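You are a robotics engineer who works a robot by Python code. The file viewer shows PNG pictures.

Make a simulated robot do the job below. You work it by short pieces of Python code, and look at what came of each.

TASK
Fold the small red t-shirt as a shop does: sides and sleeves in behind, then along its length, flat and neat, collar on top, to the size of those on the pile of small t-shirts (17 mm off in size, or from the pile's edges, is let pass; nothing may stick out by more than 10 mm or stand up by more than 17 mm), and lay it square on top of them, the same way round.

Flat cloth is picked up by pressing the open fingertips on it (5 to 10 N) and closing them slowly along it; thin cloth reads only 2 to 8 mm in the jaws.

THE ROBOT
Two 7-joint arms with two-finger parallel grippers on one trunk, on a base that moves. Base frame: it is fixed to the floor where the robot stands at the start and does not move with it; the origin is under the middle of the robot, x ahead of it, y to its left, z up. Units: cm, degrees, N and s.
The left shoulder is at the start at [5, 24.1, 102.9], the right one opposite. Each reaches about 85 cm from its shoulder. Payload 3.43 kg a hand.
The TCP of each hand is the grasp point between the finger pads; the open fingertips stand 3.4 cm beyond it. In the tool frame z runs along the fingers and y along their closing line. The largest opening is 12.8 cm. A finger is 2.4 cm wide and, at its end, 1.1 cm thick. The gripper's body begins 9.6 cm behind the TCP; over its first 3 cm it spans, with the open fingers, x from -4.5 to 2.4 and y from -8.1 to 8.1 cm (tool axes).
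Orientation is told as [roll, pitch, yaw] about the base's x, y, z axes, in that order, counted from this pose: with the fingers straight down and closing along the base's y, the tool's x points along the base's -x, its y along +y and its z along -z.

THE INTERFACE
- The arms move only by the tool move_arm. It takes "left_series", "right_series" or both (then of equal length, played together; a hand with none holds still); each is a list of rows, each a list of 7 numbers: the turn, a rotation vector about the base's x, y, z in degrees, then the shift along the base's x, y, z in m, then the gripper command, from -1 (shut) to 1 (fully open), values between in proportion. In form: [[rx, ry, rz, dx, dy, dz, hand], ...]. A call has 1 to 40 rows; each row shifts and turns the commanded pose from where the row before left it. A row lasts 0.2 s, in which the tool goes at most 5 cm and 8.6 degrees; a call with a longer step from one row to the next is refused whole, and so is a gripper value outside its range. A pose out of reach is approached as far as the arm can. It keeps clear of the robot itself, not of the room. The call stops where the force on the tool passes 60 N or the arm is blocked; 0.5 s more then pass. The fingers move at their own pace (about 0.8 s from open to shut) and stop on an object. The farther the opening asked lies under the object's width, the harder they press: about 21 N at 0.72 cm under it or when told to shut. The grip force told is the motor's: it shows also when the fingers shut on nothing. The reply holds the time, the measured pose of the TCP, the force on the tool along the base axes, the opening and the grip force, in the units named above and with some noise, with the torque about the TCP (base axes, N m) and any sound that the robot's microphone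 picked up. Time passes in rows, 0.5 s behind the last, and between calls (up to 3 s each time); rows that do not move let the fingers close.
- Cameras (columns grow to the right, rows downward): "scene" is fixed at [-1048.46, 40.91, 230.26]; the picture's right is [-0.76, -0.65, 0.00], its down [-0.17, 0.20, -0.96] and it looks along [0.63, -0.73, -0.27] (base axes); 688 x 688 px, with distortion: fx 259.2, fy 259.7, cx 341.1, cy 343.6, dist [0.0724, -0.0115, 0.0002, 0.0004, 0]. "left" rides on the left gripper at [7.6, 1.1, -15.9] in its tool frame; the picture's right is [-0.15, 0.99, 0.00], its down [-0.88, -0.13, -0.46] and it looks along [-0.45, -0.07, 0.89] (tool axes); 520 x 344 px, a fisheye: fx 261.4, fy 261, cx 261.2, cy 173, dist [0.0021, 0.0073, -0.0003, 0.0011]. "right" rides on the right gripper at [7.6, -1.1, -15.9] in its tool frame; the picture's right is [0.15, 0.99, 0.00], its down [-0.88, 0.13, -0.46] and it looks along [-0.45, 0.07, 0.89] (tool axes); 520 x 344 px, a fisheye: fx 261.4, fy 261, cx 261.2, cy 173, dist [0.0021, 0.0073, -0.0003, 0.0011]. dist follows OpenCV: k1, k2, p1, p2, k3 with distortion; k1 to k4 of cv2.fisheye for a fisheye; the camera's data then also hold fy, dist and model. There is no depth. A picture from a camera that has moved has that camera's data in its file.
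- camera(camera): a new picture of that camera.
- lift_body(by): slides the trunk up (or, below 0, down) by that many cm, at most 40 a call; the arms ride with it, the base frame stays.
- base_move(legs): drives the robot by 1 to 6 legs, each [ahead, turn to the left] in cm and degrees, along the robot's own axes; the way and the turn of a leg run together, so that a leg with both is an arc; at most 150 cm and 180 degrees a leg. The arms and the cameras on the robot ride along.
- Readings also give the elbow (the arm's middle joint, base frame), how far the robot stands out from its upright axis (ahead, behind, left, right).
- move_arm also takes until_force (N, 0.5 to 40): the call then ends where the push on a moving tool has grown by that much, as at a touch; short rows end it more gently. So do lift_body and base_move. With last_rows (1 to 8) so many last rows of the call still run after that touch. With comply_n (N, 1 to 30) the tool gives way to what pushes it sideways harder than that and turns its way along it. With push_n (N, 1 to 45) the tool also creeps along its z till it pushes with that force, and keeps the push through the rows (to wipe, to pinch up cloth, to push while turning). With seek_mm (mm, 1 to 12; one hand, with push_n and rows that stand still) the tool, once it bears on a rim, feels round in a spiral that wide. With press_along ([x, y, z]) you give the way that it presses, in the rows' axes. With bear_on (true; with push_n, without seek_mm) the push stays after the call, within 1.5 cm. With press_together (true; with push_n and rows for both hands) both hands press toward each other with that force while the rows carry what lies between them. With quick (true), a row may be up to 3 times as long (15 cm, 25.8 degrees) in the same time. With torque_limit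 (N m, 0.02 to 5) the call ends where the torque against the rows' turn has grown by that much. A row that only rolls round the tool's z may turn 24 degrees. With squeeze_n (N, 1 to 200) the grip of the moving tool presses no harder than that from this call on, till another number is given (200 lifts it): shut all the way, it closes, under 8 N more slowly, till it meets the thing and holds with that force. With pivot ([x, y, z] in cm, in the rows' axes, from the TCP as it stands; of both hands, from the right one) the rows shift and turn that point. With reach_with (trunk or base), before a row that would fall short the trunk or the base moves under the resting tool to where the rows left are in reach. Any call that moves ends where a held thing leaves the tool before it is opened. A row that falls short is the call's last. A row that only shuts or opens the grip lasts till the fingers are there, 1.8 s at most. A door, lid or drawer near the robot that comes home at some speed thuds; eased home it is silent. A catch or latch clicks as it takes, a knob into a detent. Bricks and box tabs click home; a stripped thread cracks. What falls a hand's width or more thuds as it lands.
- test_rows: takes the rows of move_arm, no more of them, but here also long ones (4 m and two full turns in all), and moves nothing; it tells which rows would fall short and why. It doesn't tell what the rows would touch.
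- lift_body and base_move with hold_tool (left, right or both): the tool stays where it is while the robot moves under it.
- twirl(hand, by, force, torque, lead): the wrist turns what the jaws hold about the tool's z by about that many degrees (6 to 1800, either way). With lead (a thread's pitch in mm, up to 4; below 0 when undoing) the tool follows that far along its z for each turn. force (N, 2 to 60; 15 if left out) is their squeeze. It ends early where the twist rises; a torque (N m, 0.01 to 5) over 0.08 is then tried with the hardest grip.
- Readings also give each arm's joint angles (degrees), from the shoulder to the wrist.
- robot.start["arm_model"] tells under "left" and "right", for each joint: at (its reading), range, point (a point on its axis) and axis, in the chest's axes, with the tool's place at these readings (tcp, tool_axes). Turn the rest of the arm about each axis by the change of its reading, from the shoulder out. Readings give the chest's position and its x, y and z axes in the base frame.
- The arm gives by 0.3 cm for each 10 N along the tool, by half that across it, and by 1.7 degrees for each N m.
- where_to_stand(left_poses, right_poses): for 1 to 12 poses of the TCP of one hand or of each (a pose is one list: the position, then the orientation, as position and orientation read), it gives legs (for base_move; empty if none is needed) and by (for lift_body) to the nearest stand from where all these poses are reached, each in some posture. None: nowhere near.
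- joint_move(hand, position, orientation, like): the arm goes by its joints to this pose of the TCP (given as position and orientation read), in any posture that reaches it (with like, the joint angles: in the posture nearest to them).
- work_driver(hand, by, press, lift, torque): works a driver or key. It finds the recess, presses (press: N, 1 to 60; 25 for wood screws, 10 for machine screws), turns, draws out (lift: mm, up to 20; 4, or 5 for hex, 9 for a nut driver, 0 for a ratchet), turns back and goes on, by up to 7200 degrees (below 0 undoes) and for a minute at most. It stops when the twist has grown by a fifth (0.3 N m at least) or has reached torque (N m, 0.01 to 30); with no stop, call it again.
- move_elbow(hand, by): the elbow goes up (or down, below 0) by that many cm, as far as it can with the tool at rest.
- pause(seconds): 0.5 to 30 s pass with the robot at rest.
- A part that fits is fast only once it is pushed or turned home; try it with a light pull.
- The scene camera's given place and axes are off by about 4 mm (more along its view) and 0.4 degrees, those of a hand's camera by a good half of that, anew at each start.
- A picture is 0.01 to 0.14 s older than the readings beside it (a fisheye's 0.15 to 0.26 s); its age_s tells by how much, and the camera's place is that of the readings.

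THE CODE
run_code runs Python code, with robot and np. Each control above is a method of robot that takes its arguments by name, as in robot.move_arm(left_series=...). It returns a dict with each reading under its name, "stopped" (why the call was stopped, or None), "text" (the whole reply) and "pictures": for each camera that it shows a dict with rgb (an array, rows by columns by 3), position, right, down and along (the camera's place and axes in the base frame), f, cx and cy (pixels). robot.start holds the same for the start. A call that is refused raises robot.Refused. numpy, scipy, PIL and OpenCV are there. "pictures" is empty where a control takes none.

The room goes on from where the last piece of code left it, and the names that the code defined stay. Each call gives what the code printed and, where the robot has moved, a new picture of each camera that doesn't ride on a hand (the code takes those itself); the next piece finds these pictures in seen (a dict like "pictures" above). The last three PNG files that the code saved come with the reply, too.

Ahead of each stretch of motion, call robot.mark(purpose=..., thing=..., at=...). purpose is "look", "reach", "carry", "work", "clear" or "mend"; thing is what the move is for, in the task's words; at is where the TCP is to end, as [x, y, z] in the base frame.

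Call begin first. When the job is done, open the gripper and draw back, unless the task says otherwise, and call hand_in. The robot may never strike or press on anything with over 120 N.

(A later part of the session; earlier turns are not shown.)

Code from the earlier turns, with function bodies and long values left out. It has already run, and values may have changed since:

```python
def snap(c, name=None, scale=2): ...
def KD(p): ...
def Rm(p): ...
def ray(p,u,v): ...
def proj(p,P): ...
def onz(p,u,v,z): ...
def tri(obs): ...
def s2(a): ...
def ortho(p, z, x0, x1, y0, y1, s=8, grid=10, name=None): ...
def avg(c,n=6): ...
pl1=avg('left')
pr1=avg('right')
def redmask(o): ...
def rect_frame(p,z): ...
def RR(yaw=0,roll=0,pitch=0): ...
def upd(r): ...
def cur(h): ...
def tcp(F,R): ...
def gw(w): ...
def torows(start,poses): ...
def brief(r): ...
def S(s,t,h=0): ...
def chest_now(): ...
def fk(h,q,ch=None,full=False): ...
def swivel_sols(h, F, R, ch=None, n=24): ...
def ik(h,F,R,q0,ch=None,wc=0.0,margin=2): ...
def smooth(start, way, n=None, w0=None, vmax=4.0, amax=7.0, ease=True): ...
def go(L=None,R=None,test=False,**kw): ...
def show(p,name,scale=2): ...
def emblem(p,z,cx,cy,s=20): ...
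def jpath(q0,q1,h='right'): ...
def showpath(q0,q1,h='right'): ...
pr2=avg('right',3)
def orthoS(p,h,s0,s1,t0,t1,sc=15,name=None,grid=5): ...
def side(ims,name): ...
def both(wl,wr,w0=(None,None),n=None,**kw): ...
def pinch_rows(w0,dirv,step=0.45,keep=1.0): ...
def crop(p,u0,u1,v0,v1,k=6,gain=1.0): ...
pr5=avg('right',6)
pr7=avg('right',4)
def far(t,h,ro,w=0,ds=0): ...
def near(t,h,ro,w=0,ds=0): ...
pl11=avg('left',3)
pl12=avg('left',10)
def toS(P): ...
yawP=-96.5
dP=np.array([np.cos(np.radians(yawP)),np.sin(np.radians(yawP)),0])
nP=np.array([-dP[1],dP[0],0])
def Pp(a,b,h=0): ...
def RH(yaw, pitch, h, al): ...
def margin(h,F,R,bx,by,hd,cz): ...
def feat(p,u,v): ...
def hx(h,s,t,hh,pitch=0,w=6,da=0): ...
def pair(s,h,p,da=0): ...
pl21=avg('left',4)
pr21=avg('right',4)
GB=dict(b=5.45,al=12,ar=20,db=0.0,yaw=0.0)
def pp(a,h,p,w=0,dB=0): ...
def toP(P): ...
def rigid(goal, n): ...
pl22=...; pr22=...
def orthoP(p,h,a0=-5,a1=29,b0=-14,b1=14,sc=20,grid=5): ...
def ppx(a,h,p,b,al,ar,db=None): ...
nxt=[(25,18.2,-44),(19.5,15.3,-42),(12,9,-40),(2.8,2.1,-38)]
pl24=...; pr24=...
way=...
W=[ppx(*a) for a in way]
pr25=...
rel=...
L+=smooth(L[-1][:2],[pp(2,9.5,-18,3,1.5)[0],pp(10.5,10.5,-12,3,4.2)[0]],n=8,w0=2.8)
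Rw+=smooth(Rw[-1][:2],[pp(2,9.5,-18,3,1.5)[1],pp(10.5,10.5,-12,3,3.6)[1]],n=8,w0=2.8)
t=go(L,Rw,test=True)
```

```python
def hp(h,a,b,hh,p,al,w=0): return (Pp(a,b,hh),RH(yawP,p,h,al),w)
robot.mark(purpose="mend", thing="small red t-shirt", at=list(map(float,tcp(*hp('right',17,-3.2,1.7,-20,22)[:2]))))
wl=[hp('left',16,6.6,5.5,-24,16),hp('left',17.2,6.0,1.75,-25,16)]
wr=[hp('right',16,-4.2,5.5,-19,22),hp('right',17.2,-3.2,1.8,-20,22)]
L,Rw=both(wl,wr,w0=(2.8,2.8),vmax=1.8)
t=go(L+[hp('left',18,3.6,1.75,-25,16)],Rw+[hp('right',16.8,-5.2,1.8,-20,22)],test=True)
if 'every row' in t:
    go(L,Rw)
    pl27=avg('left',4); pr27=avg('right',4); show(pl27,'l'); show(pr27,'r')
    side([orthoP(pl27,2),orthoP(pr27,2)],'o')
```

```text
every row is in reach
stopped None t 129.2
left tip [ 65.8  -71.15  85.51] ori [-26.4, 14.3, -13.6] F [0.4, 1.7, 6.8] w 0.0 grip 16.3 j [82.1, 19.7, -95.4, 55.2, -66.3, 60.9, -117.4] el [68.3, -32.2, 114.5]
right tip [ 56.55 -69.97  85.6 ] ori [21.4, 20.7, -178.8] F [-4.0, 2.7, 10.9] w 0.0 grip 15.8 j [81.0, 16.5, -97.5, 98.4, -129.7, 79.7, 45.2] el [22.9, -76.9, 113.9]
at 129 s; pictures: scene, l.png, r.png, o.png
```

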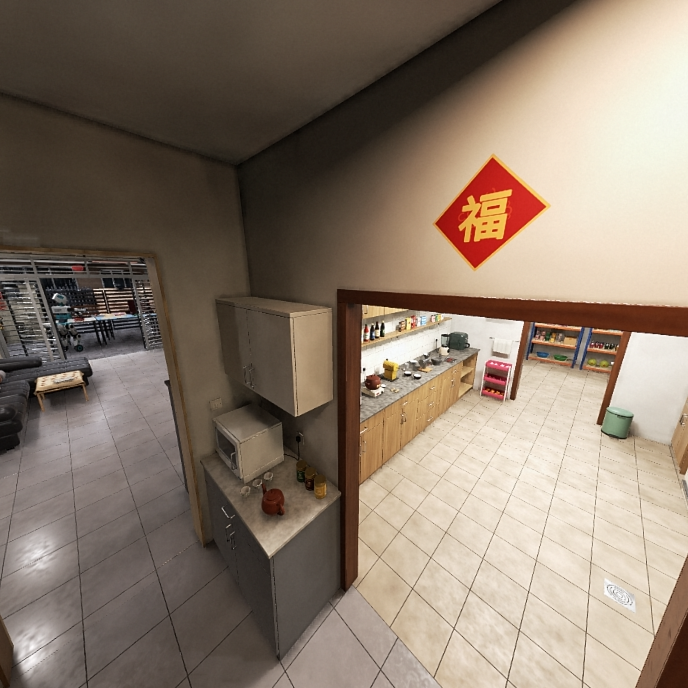

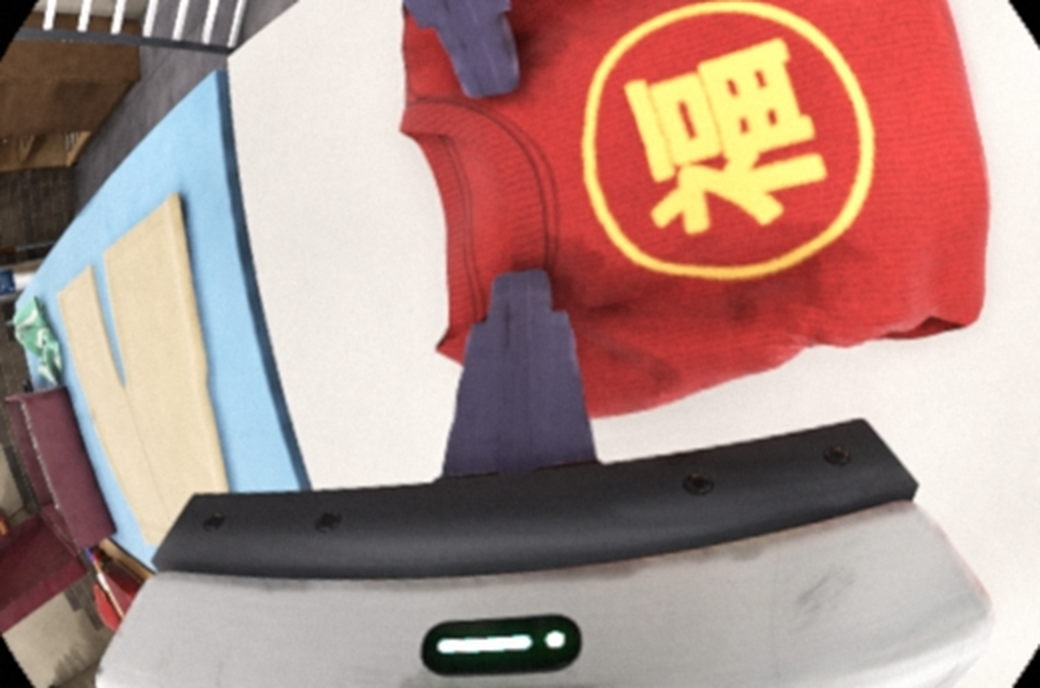

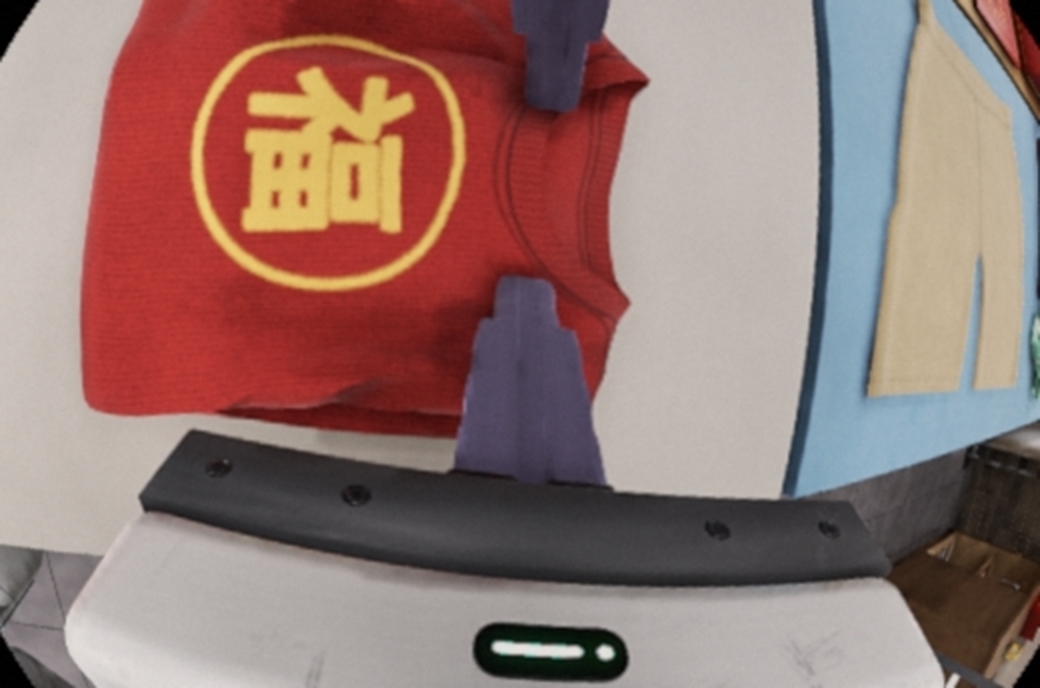

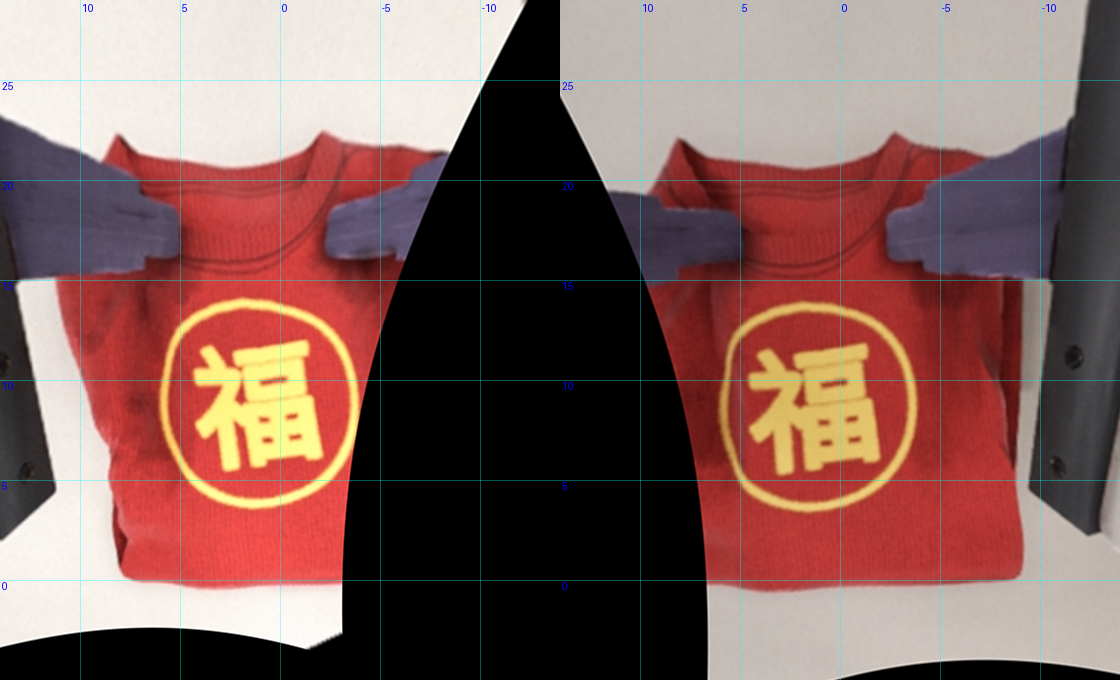

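```python
def rel_rows(steps,w=0):
    return [[0,0,0,*map(float,(da*dP+db*nP+[0,0,dh])/100),gw(w)] for da,db,dh in steps]
rl=rel_rows([(0,0,0.2),(0,0,0.18)]+[(0.08,-0.26,0)]*5); rr=rel_rows([(0,0,0.22),(0,0,0.2)]+[(-0.045,-0.22,0)]*5)
r=upd(robot.move_arm(left_series=rl,right_series=rr)); brief(r); print(toP(cur('left')[0]),toP(cur('right')[0]))
pl28=avg('left',4); pr28=avg('right',4); show(pl28,'l'); show(pr28,'r')
side([orthoP(pl28,2),orthoP(pr28,2)],'o')
```

```text
stopped None t 131.1
left tip [ 64.56 -71.52  85.58] ori [-26.4, 14.3, -13.5] F [2.2, 0.3, 1.5] w 0.0 grip 16.8 j [82.8, 19.6, -97.1, 57.6, -66.2, 59.1, -115.0] el [68.3, -32.3, 115.1]
right tip [ 55.63 -69.79  85.68] ori [21.8, 20.7, -178.6] F [1.0, -0.2, 3.9] w 0.0 grip 16.0 j [80.9, 17.6, -98.0, 101.2, -130.8, 80.6, 46.7] el [22.4, -77.2, 114.0]
[17.68461281  4.88903722  2.27894013] [16.9672383  -4.17973815  2.37694182]
at 131 s; pictures: scene, l.png, r.png, o.png
```

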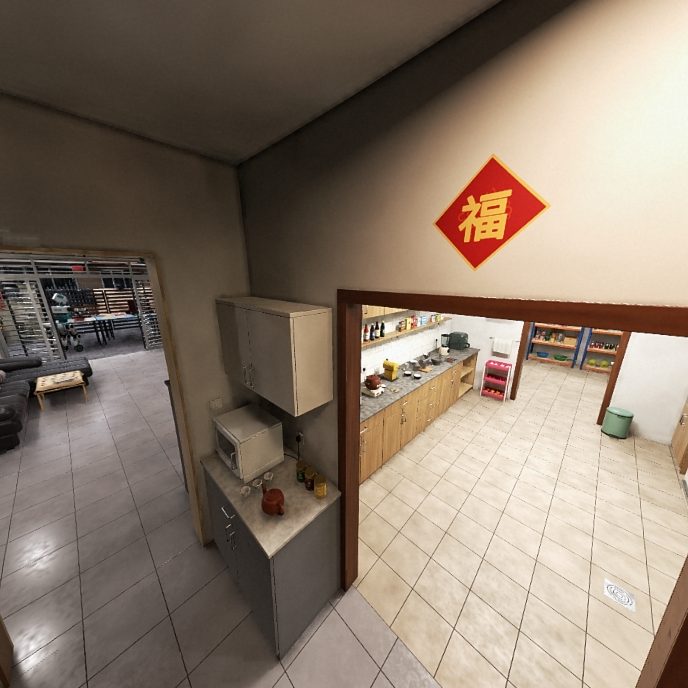

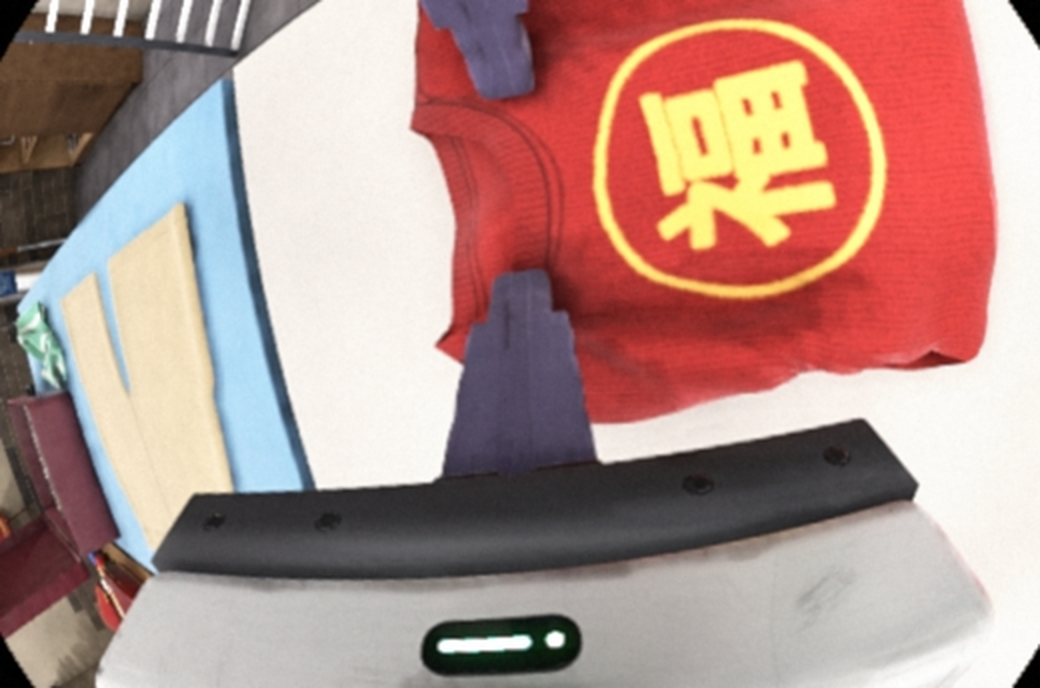

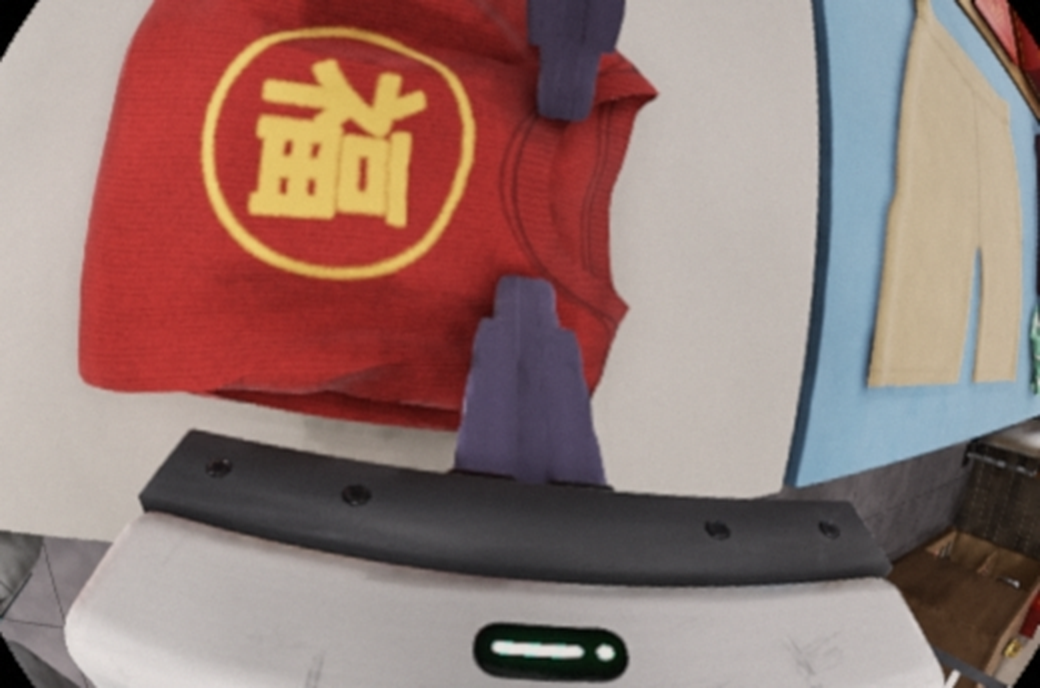

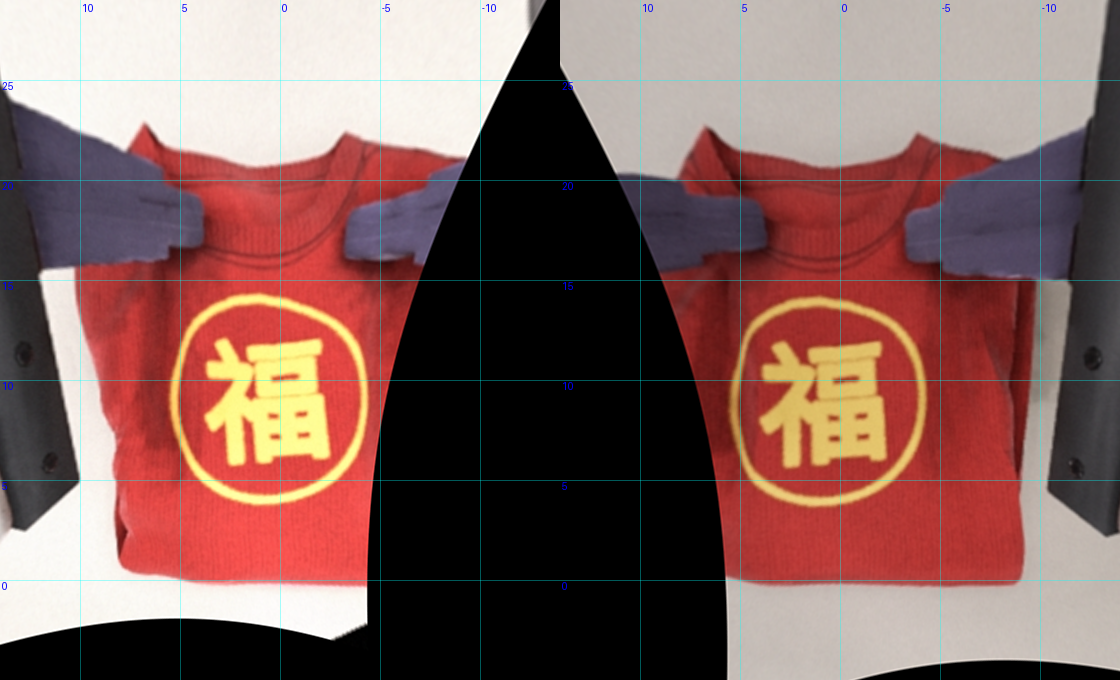

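```python
def ring(p,h,c0,s=20,rad=(4.3,5.8),pink=True):
    o=np.array(orthoP(p,h,c0[0]-8,c0[0]+8,c0[1]-8,c0[1]+8,sc=s,grid=0)).astype(float)
    y=o[...,1]-o[...,2]; m=y>(np.percentile(y,97)+np.median(y))/2
    ii,jj=np.nonzero(m); x=c0[0]+8-(ii+.5)/s; yy=c0[1]+8-(jj+.5)/s; c=np.array(c0,float)
    for _ in range(5):
        rr=np.hypot(x-c[0],yy-c[1]); k=(rr>rad[0])&(rr<rad[1])
        u=np.linalg.lstsq(np.c_[2*x[k],2*yy[k],np.ones(k.sum())],x[k]**2+yy[k]**2,rcond=None)[0]; c=u[:2]
    return c,np.sqrt(u[2]+c@c)
views={'pl1':pl1,'pr1':pr1,'pr2':pr2,'pr5':pr5,'pr7':pr7,'pl12':pl12,'pl21':pl21,'pr21':pr21,'pl22':pl22,'pr22':pr22,'pl24':pl24,'pr24':pr24}
for h in (-0.5,0,0.5,1):
    C=[ring(p,h,(8.3,0)) for p in views.values()]; c=np.array([x[0] for x in C]); print(h,c.mean(0).round(2),c.std(0).round(2),np.round([x[1] for x in C],2))
side([crop(pl11,0,110,170,300,6,1.0),crop(pr25,190,290,60,200,6,1.4)],'z')
```

```text
-0.5 [8.37 0.2 ] [0.3  0.31] [4.87 4.87 4.96 4.93 4.92 4.88 4.87 4.87 4.89 4.89 4.89 4.91]
0 [8.23 0.14] [0.14 0.25] [4.82 4.82 4.89 4.85 4.85 4.81 4.82 4.81 4.83 4.83 4.83 4.84]
0.5 [8.09 0.08] [0.24 0.2 ] [4.78 4.78 4.81 4.78 4.78 4.74 4.77 4.76 4.76 4.77 4.76 4.77]
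1 [7.95 0.01] [0.46 0.19] [4.73 4.74 4.73 4.7  4.71 4.67 4.71 4.71 4.7  4.71 4.7  4.71]
at 131 s; pictures: z.png
```

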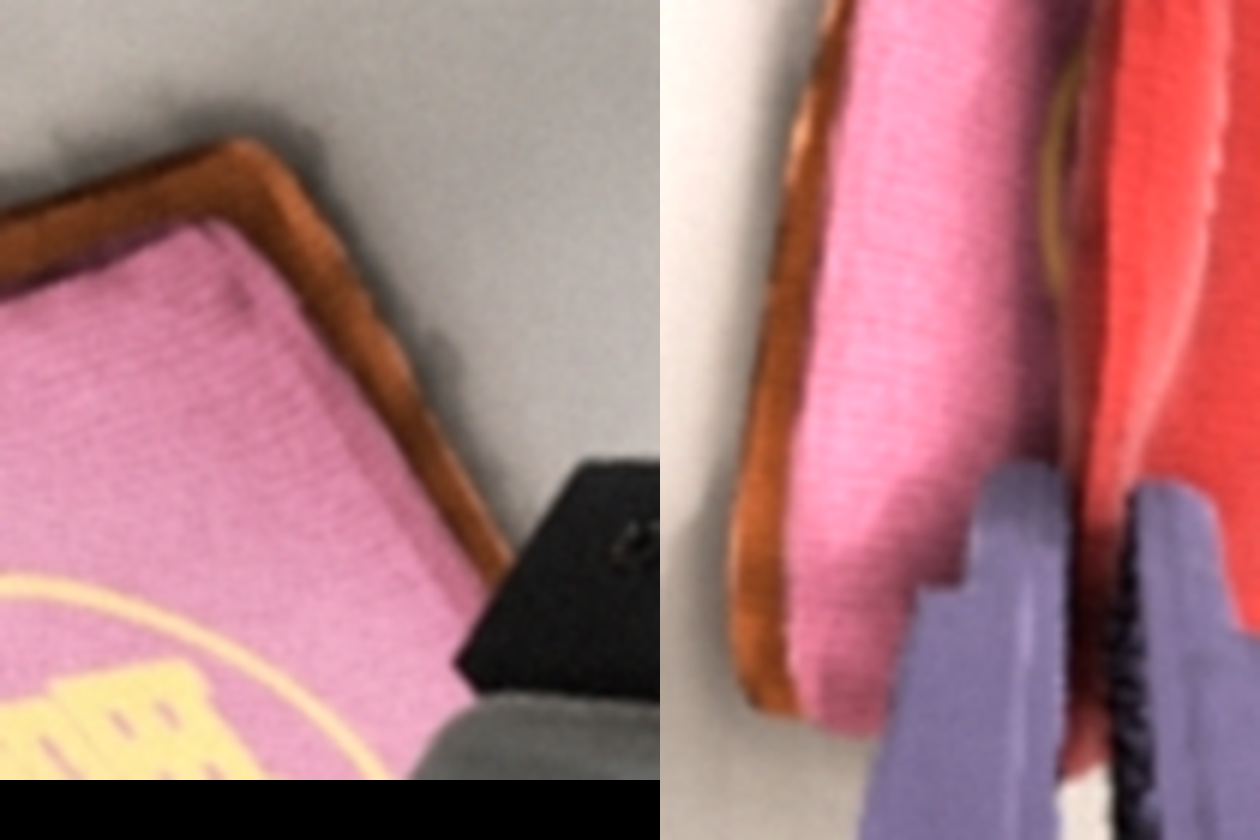

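```python
wl=[hp('left',17.6,5.2,4.6,-24,15,0),hp('left',16.8,10.5,5.2,-21,11,3),hp('left',16.3,12.9,2.8,-20,9,3),hp('left',16.3,12.9,-0.3,-20,9,3)]
wr=[hp('right',17,-4.5,4.7,-19,20,0),hp('right',17.2,-10.3,5.2,-14,12,3),hp('right',17.3,-12.7,2.8,-12,9,3),hp('right',17.3,-12.7,0.2,-12,9,3)]
L,Rw=both(wl,wr,w0=(0,0),vmax=2.0)
t=go(L+[hp('left',16.3,9.9,-0.3,-20,9,3)],Rw+[hp('right',17.3,-10.5,0.2,-12,9,3)],test=True)
if 'every row' in t:
    robot.mark(purpose="mend", thing="small red t-shirt", at=list(map(float,tcp(*hp('right',17.3,-10.6,0.2,-12,9)[:2]))))
    go(L,Rw); print(toP(cur('left')[0]),toP(cur('right')[0]))
    pl29=avg('left',6); pr29=avg('right',6); show(pl29,'l'); show(pr29,'r')
    side([orthoP(pl29,1.5),orthoP(pr29,1.5)],'o'); print(toP(pl29['position']),toP(pr29['position']))
```

```text
every row is in reach
stopped None t 133.8
left tip [ 72.46 -71.02  82.87] ori [-20.1, 8.7, -9.5] F [0.8, -1.0, 1.5] w 3.0 grip 0.2 j [81.6, 12.0, -98.0, 36.1, -68.2, 65.0, -123.9] el [65.9, -35.6, 114.3]
right tip [ 47.04 -69.16  83.31] ori [12.0, 8.6, 175.2] F [-1.1, -0.9, 2.3] w 2.92 grip 0.1 j [79.9, 25.7, -96.2, 106.1, -116.5, 84.1, 43.4] el [18.4, -79.1, 113.8]
[16.29126676 12.68658604 -0.42618235] [ 17.31471738 -12.78569264   0.01169108]
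[ 8.38314818  8.22185056 18.32      ] [12.00472094 -8.19369728 19.68      ]
at 134 s; pictures: scene, l.png, r.png, o.png
```

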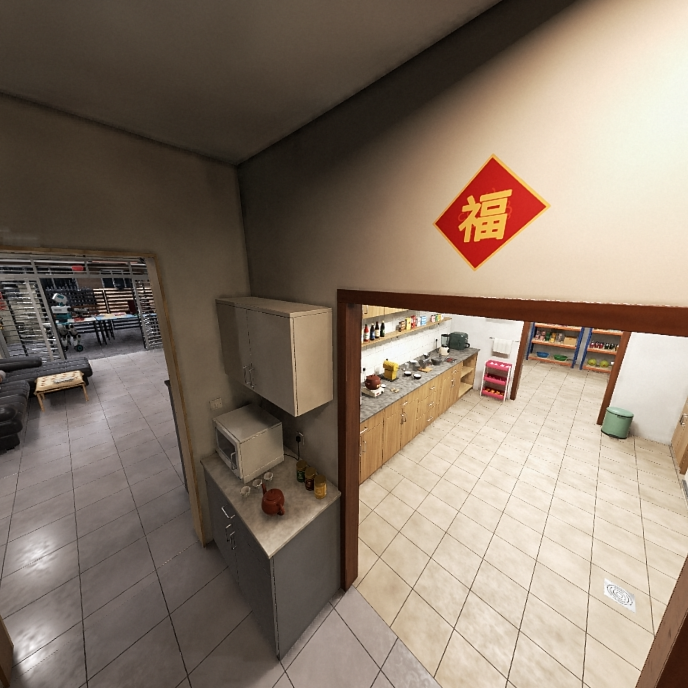

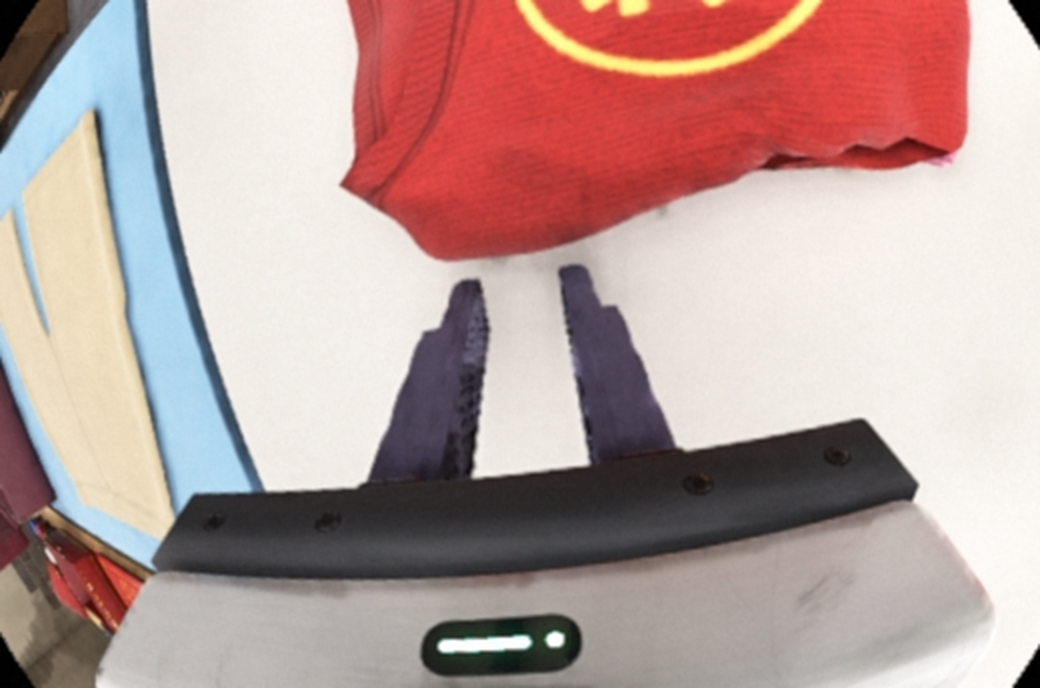

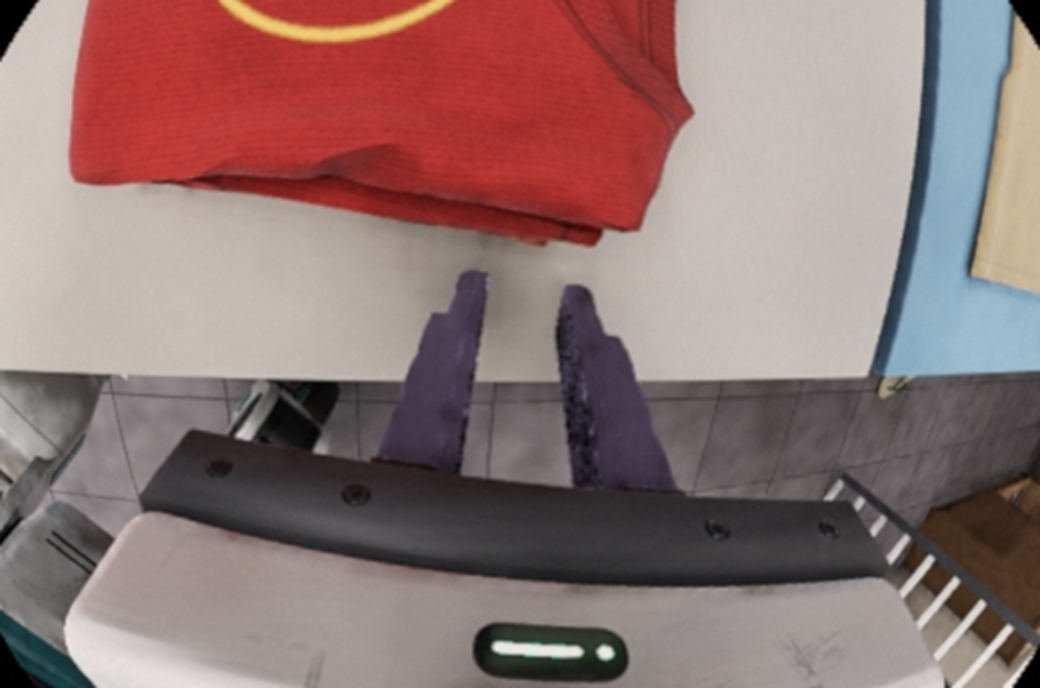

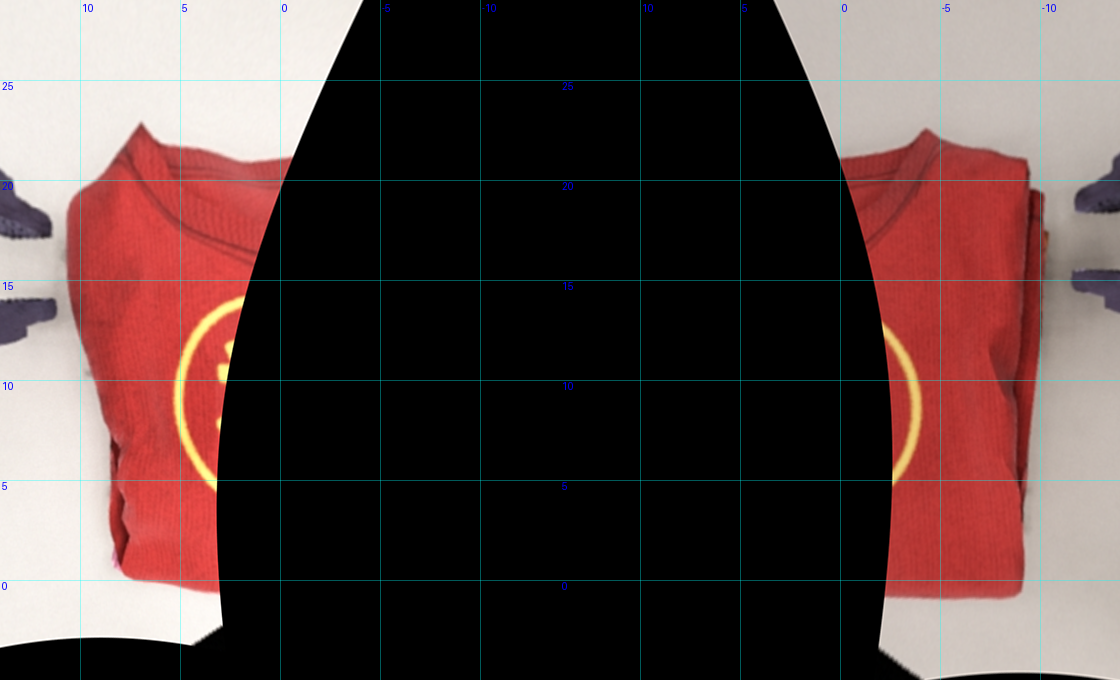

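```python
rl=rel_rows([(0,-0.3,0)]*9,3); rr=rel_rows([(0,0.5,0),(0,0.45,0),(0,0.35,0),(0,0.25,0),(0,0.2,0),(0,0.15,0),(0,0.1,0),(0,0.05,0),(0,0.05,0)],3)
r=upd(robot.move_arm(left_series=rl,right_series=rr)); brief(r); print(toP(cur('left')[0]),toP(cur('right')[0]))
pl30=avg('left',6); pr30=avg('right',6); show(pl30,'l'); show(pr30,'r')
side([orthoP(pl30,1.5),orthoP(pr30,1.5)],'o'); print(toP(pl30['position']),toP(pr30['position']))
```

```text
stopped None t 135.9
left tip [ 70.04 -70.76  82.88] ori [-20.1, 8.5, -9.2] F [5.1, -1.0, -1.0] w 3.02 grip 0.6 j [82.7, 15.7, -99.7, 47.6, -70.6, 61.5, -115.8] el [67.1, -34.1, 114.8]
right tip [ 48.98 -69.45  83.33] ori [12.0, 8.3, 175.3] F [-4.9, 0.0, -0.3] w 2.92 grip 0.0 j [80.0, 22.8, -95.6, 101.1, -115.6, 83.8, 41.2] el [19.9, -78.5, 113.7]
[16.30256717 10.24869833 -0.41784898] [ 17.39054642 -10.82033993   0.02913226]
[ 8.40468401  5.64774174 18.3       ] [12.07072591 -6.12291401 19.68      ]
at 136 s; pictures: scene, l.png, r.png, o.png
```

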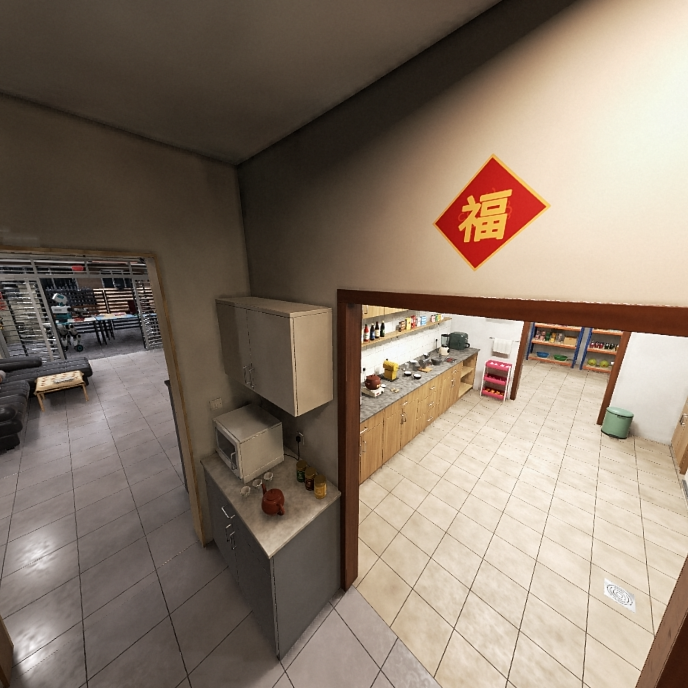

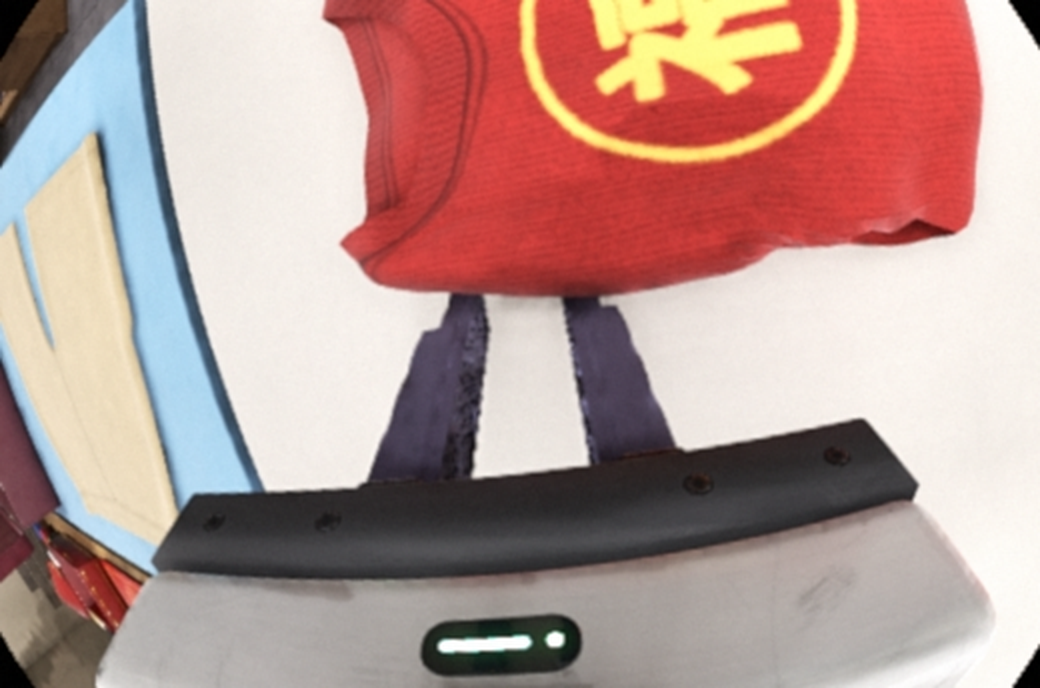

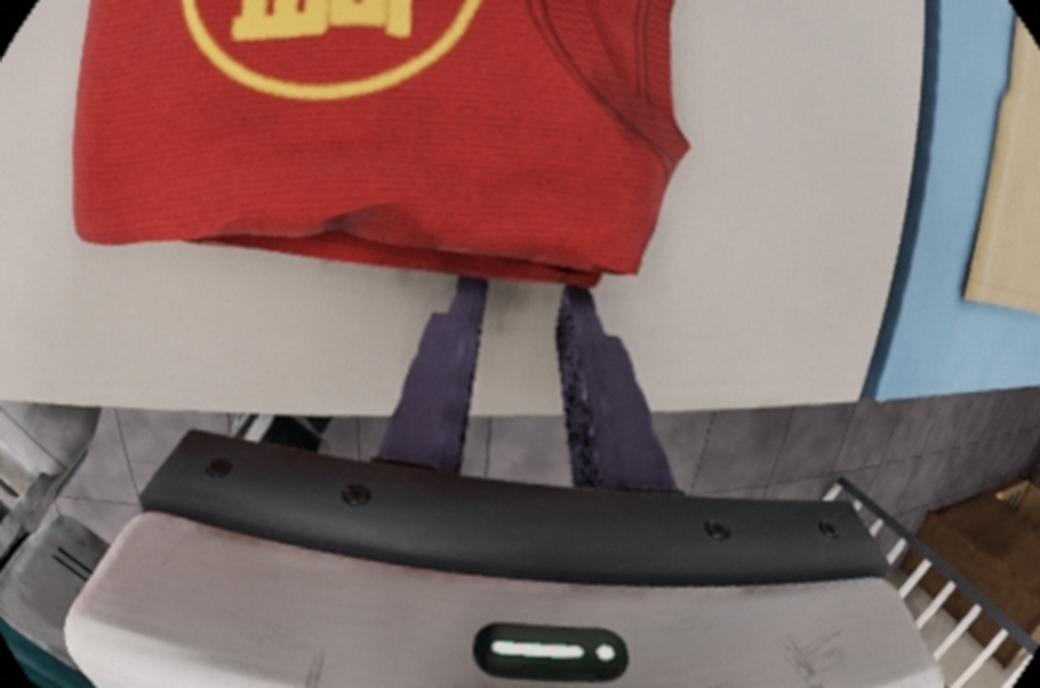

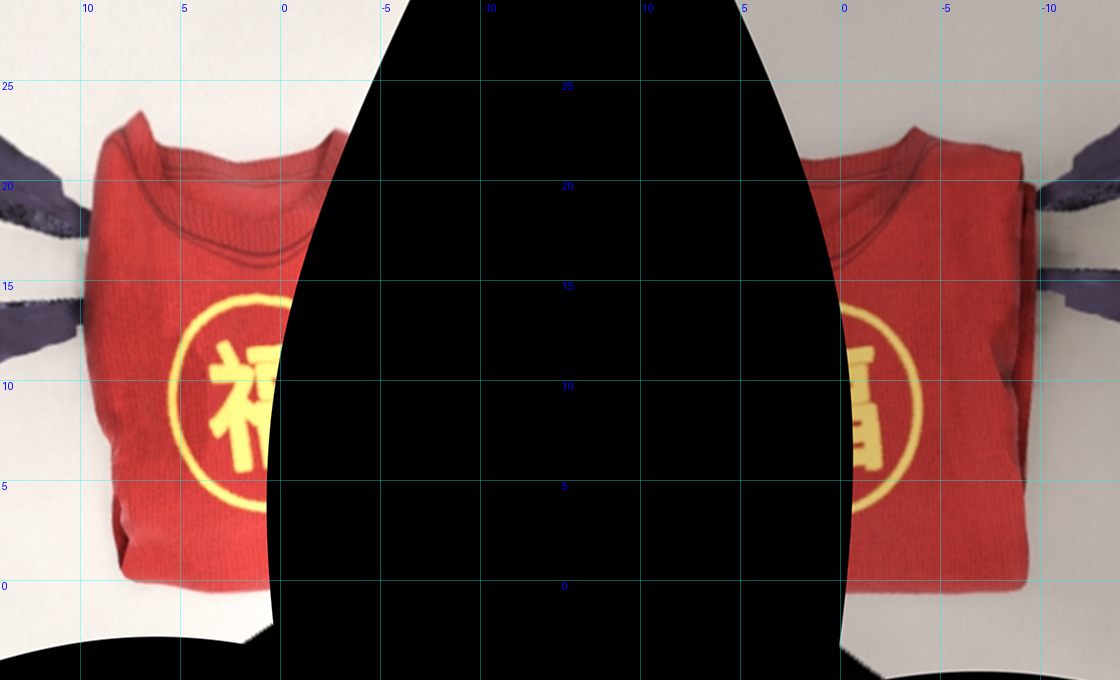

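```python
rl=rel_rows([(0,0.15,0.25),(0,0,0.4),(0,0,0.4),(0,-0.05,0.4),(0,-0.2,0.3),(0,-0.3,0.1),(0,-0.3,0),(0,-0.25,0)],3)
rr=rel_rows([(0,-0.1,0.15),(0,0,0.25),(0,0,0.25),(0,0.05,0.25),(0,0.15,0.1),(0,0.15,0),(0,0.1,0),(0,0,0)],3)
r=upd(robot.move_arm(left_series=rl,right_series=rr)); brief(r); print(toP(cur('left')[0]),toP(cur('right')[0]))
pl31=avg('left',6); pr31=avg('right',6); show(pl31,'l'); show(pr31,'r')
side([orthoP(pl31,2),orthoP(pr31,2)],'o'); print(toP(pl31['position']),toP(pr31['position']))
```

```text
stopped None t 138.1
left tip [ 69.14 -70.66  84.75] ori [-19.9, 8.3, -9.4] F [4.3, 0.2, -1.7] w 3.02 grip 0.4 j [84.9, 17.1, -99.9, 52.3, -71.4, 62.0, -112.3] el [67.7, -33.5, 116.0]
right tip [ 49.34 -69.45  84.4 ] ori [11.9, 8.4, 175.3] F [-3.7, 0.3, 0.5] w 2.92 grip 0.1 j [80.9, 22.4, -94.8, 100.9, -114.4, 84.7, 40.8] el [20.1, -78.4, 114.2]
[16.30370594  9.34135708  1.44650621] [ 17.34493661 -10.46685265   1.09875965]
[ 8.37184839  4.68449945 20.14      ] [12.0223011  -5.78623161 20.88      ]
at 140 s; pictures: scene, l.png, r.png, o.png
```

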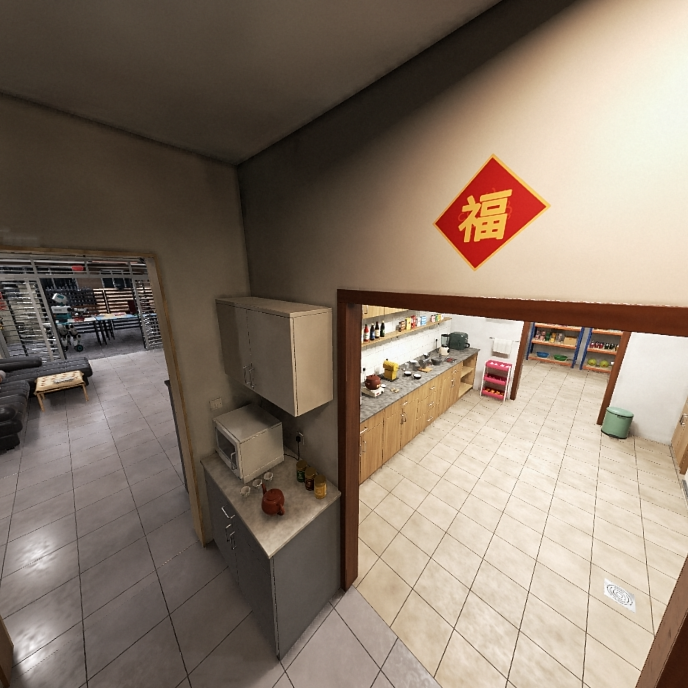

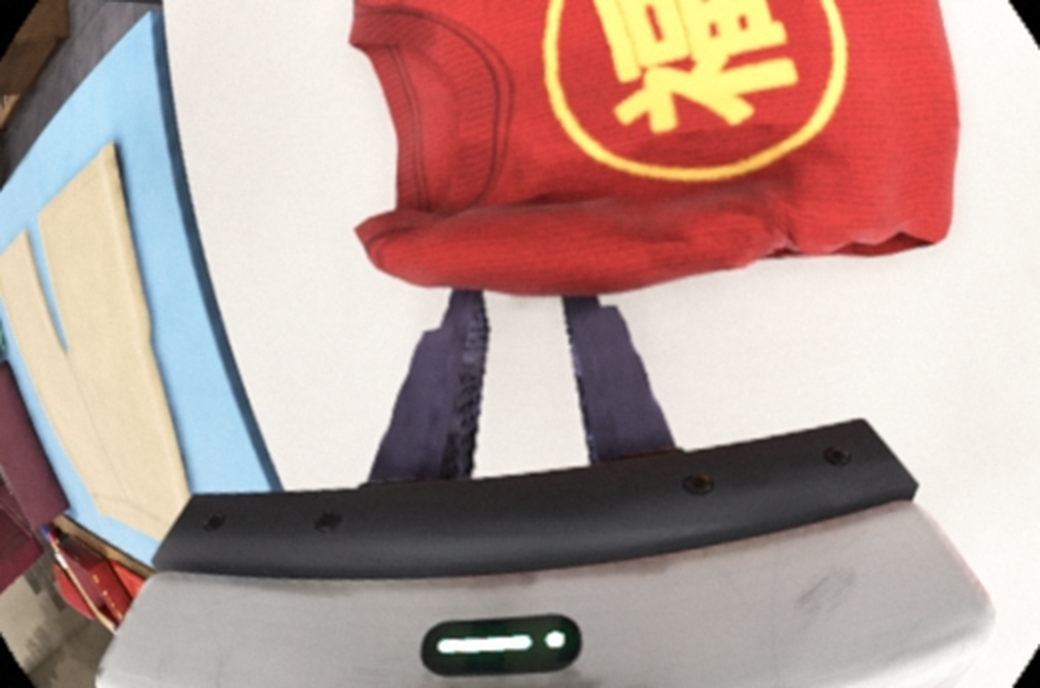

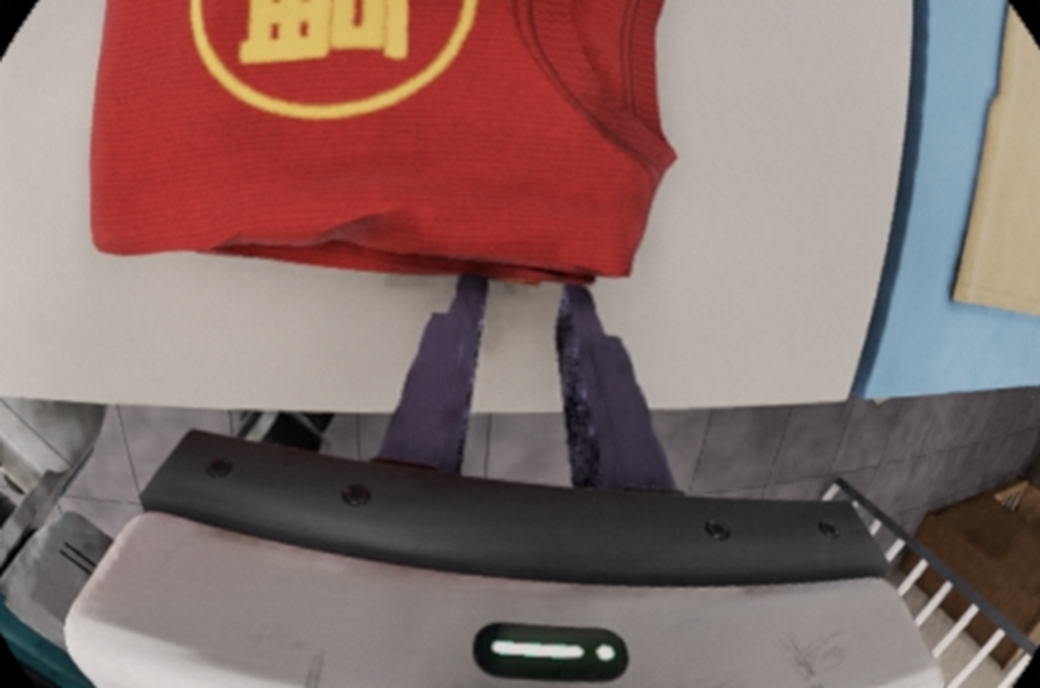

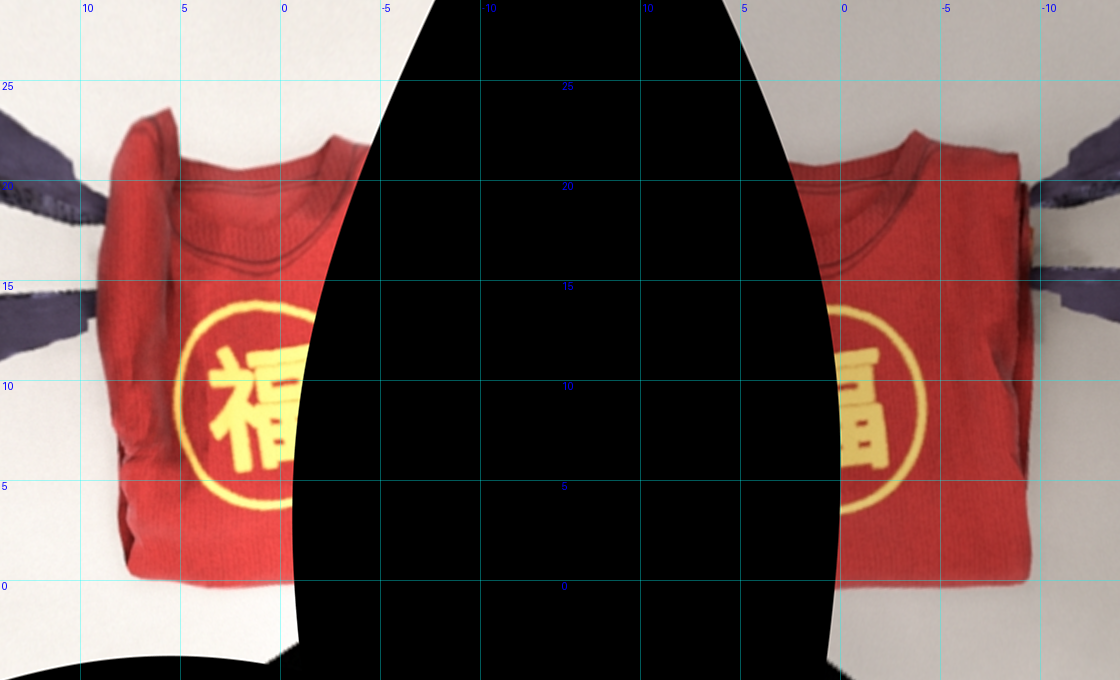

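```python
wl=[hp('left',16.3,9.55,0.9,-20,9,3),hp('left',16.3,10.1,0.1,-20,9,3),hp('left',16.3,11.8,-0.1,-20,9,3),hp('left',15.5,13.0,3,-20,11,3),hp('left',13,10.0,9.5,-18,15,3)]
wr=[hp('right',17.3,-10.5,1.1,-12,9,3),hp('right',17.3,-10.8,1.0,-12,9,3),hp('right',17.3,-12,1.2,-12,9,3),hp('right',16,-12.5,4,-10,12,3),hp('right',13,-10.0,9.5,-6,18,3)]
L=[hp('left',16.3,9.45,1.15,-20,9,3),wl[0],hp('left',16.3,9.8,0.5,-20,9,3),wl[1],hp('left',16.3,10.7,-0.1,-20,9,3),wl[2]]
Rw=[wr[0],wr[0],wr[0],wr[1],hp('right',17.3,-11.3,1.05,-12,9,3),wr[2]]
L+=smooth(wl[2][:2],wl[3:],n=8,w0=3); Rw+=smooth(wr[2][:2],wr[3:],n=8,w0=3)
t=go(L,Rw,test=True)
if 'every row' in t:
    robot.mark(purpose="clear", thing="small red t-shirt", at=list(map(float,tcp(*wr[-1][:2]))))
    go(L,Rw)
    pl32=avg('left',8); pr32=avg('right',8); show(pl32,'l'); show(pr32,'r')
    side([orthoP(pl32,2),orthoP(pr32,2)],'o'); print(toP(pl32['position']),toP(pr32['position']))
```

```text
every row is in reach
stopped None t 142.8
left tip [ 69.88 -67.38  92.76] ori [-18.7, 14.7, -11.1] F [-1.8, 0.6, -3.8] w 3.0 grip 0.1 j [91.6, 21.6, -97.2, 52.6, -63.4, 74.9, -115.9] el [69.0, -31.5, 119.6]
right tip [ 50.42 -65.18  92.81] ori [6.5, 18.3, 175.2] F [-1.0, -1.3, -0.6] w 2.92 grip 0.1 j [85.3, 26.4, -86.4, 113.2, -110.9, 85.1, 47.0] el [18.3, -79.5, 116.8]
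[ 5.51298837  7.44192577 28.79      ] [ 9.55789579 -8.71403053 30.07      ]
at 143 s; pictures: scene, l.png, r.png, o.png
```

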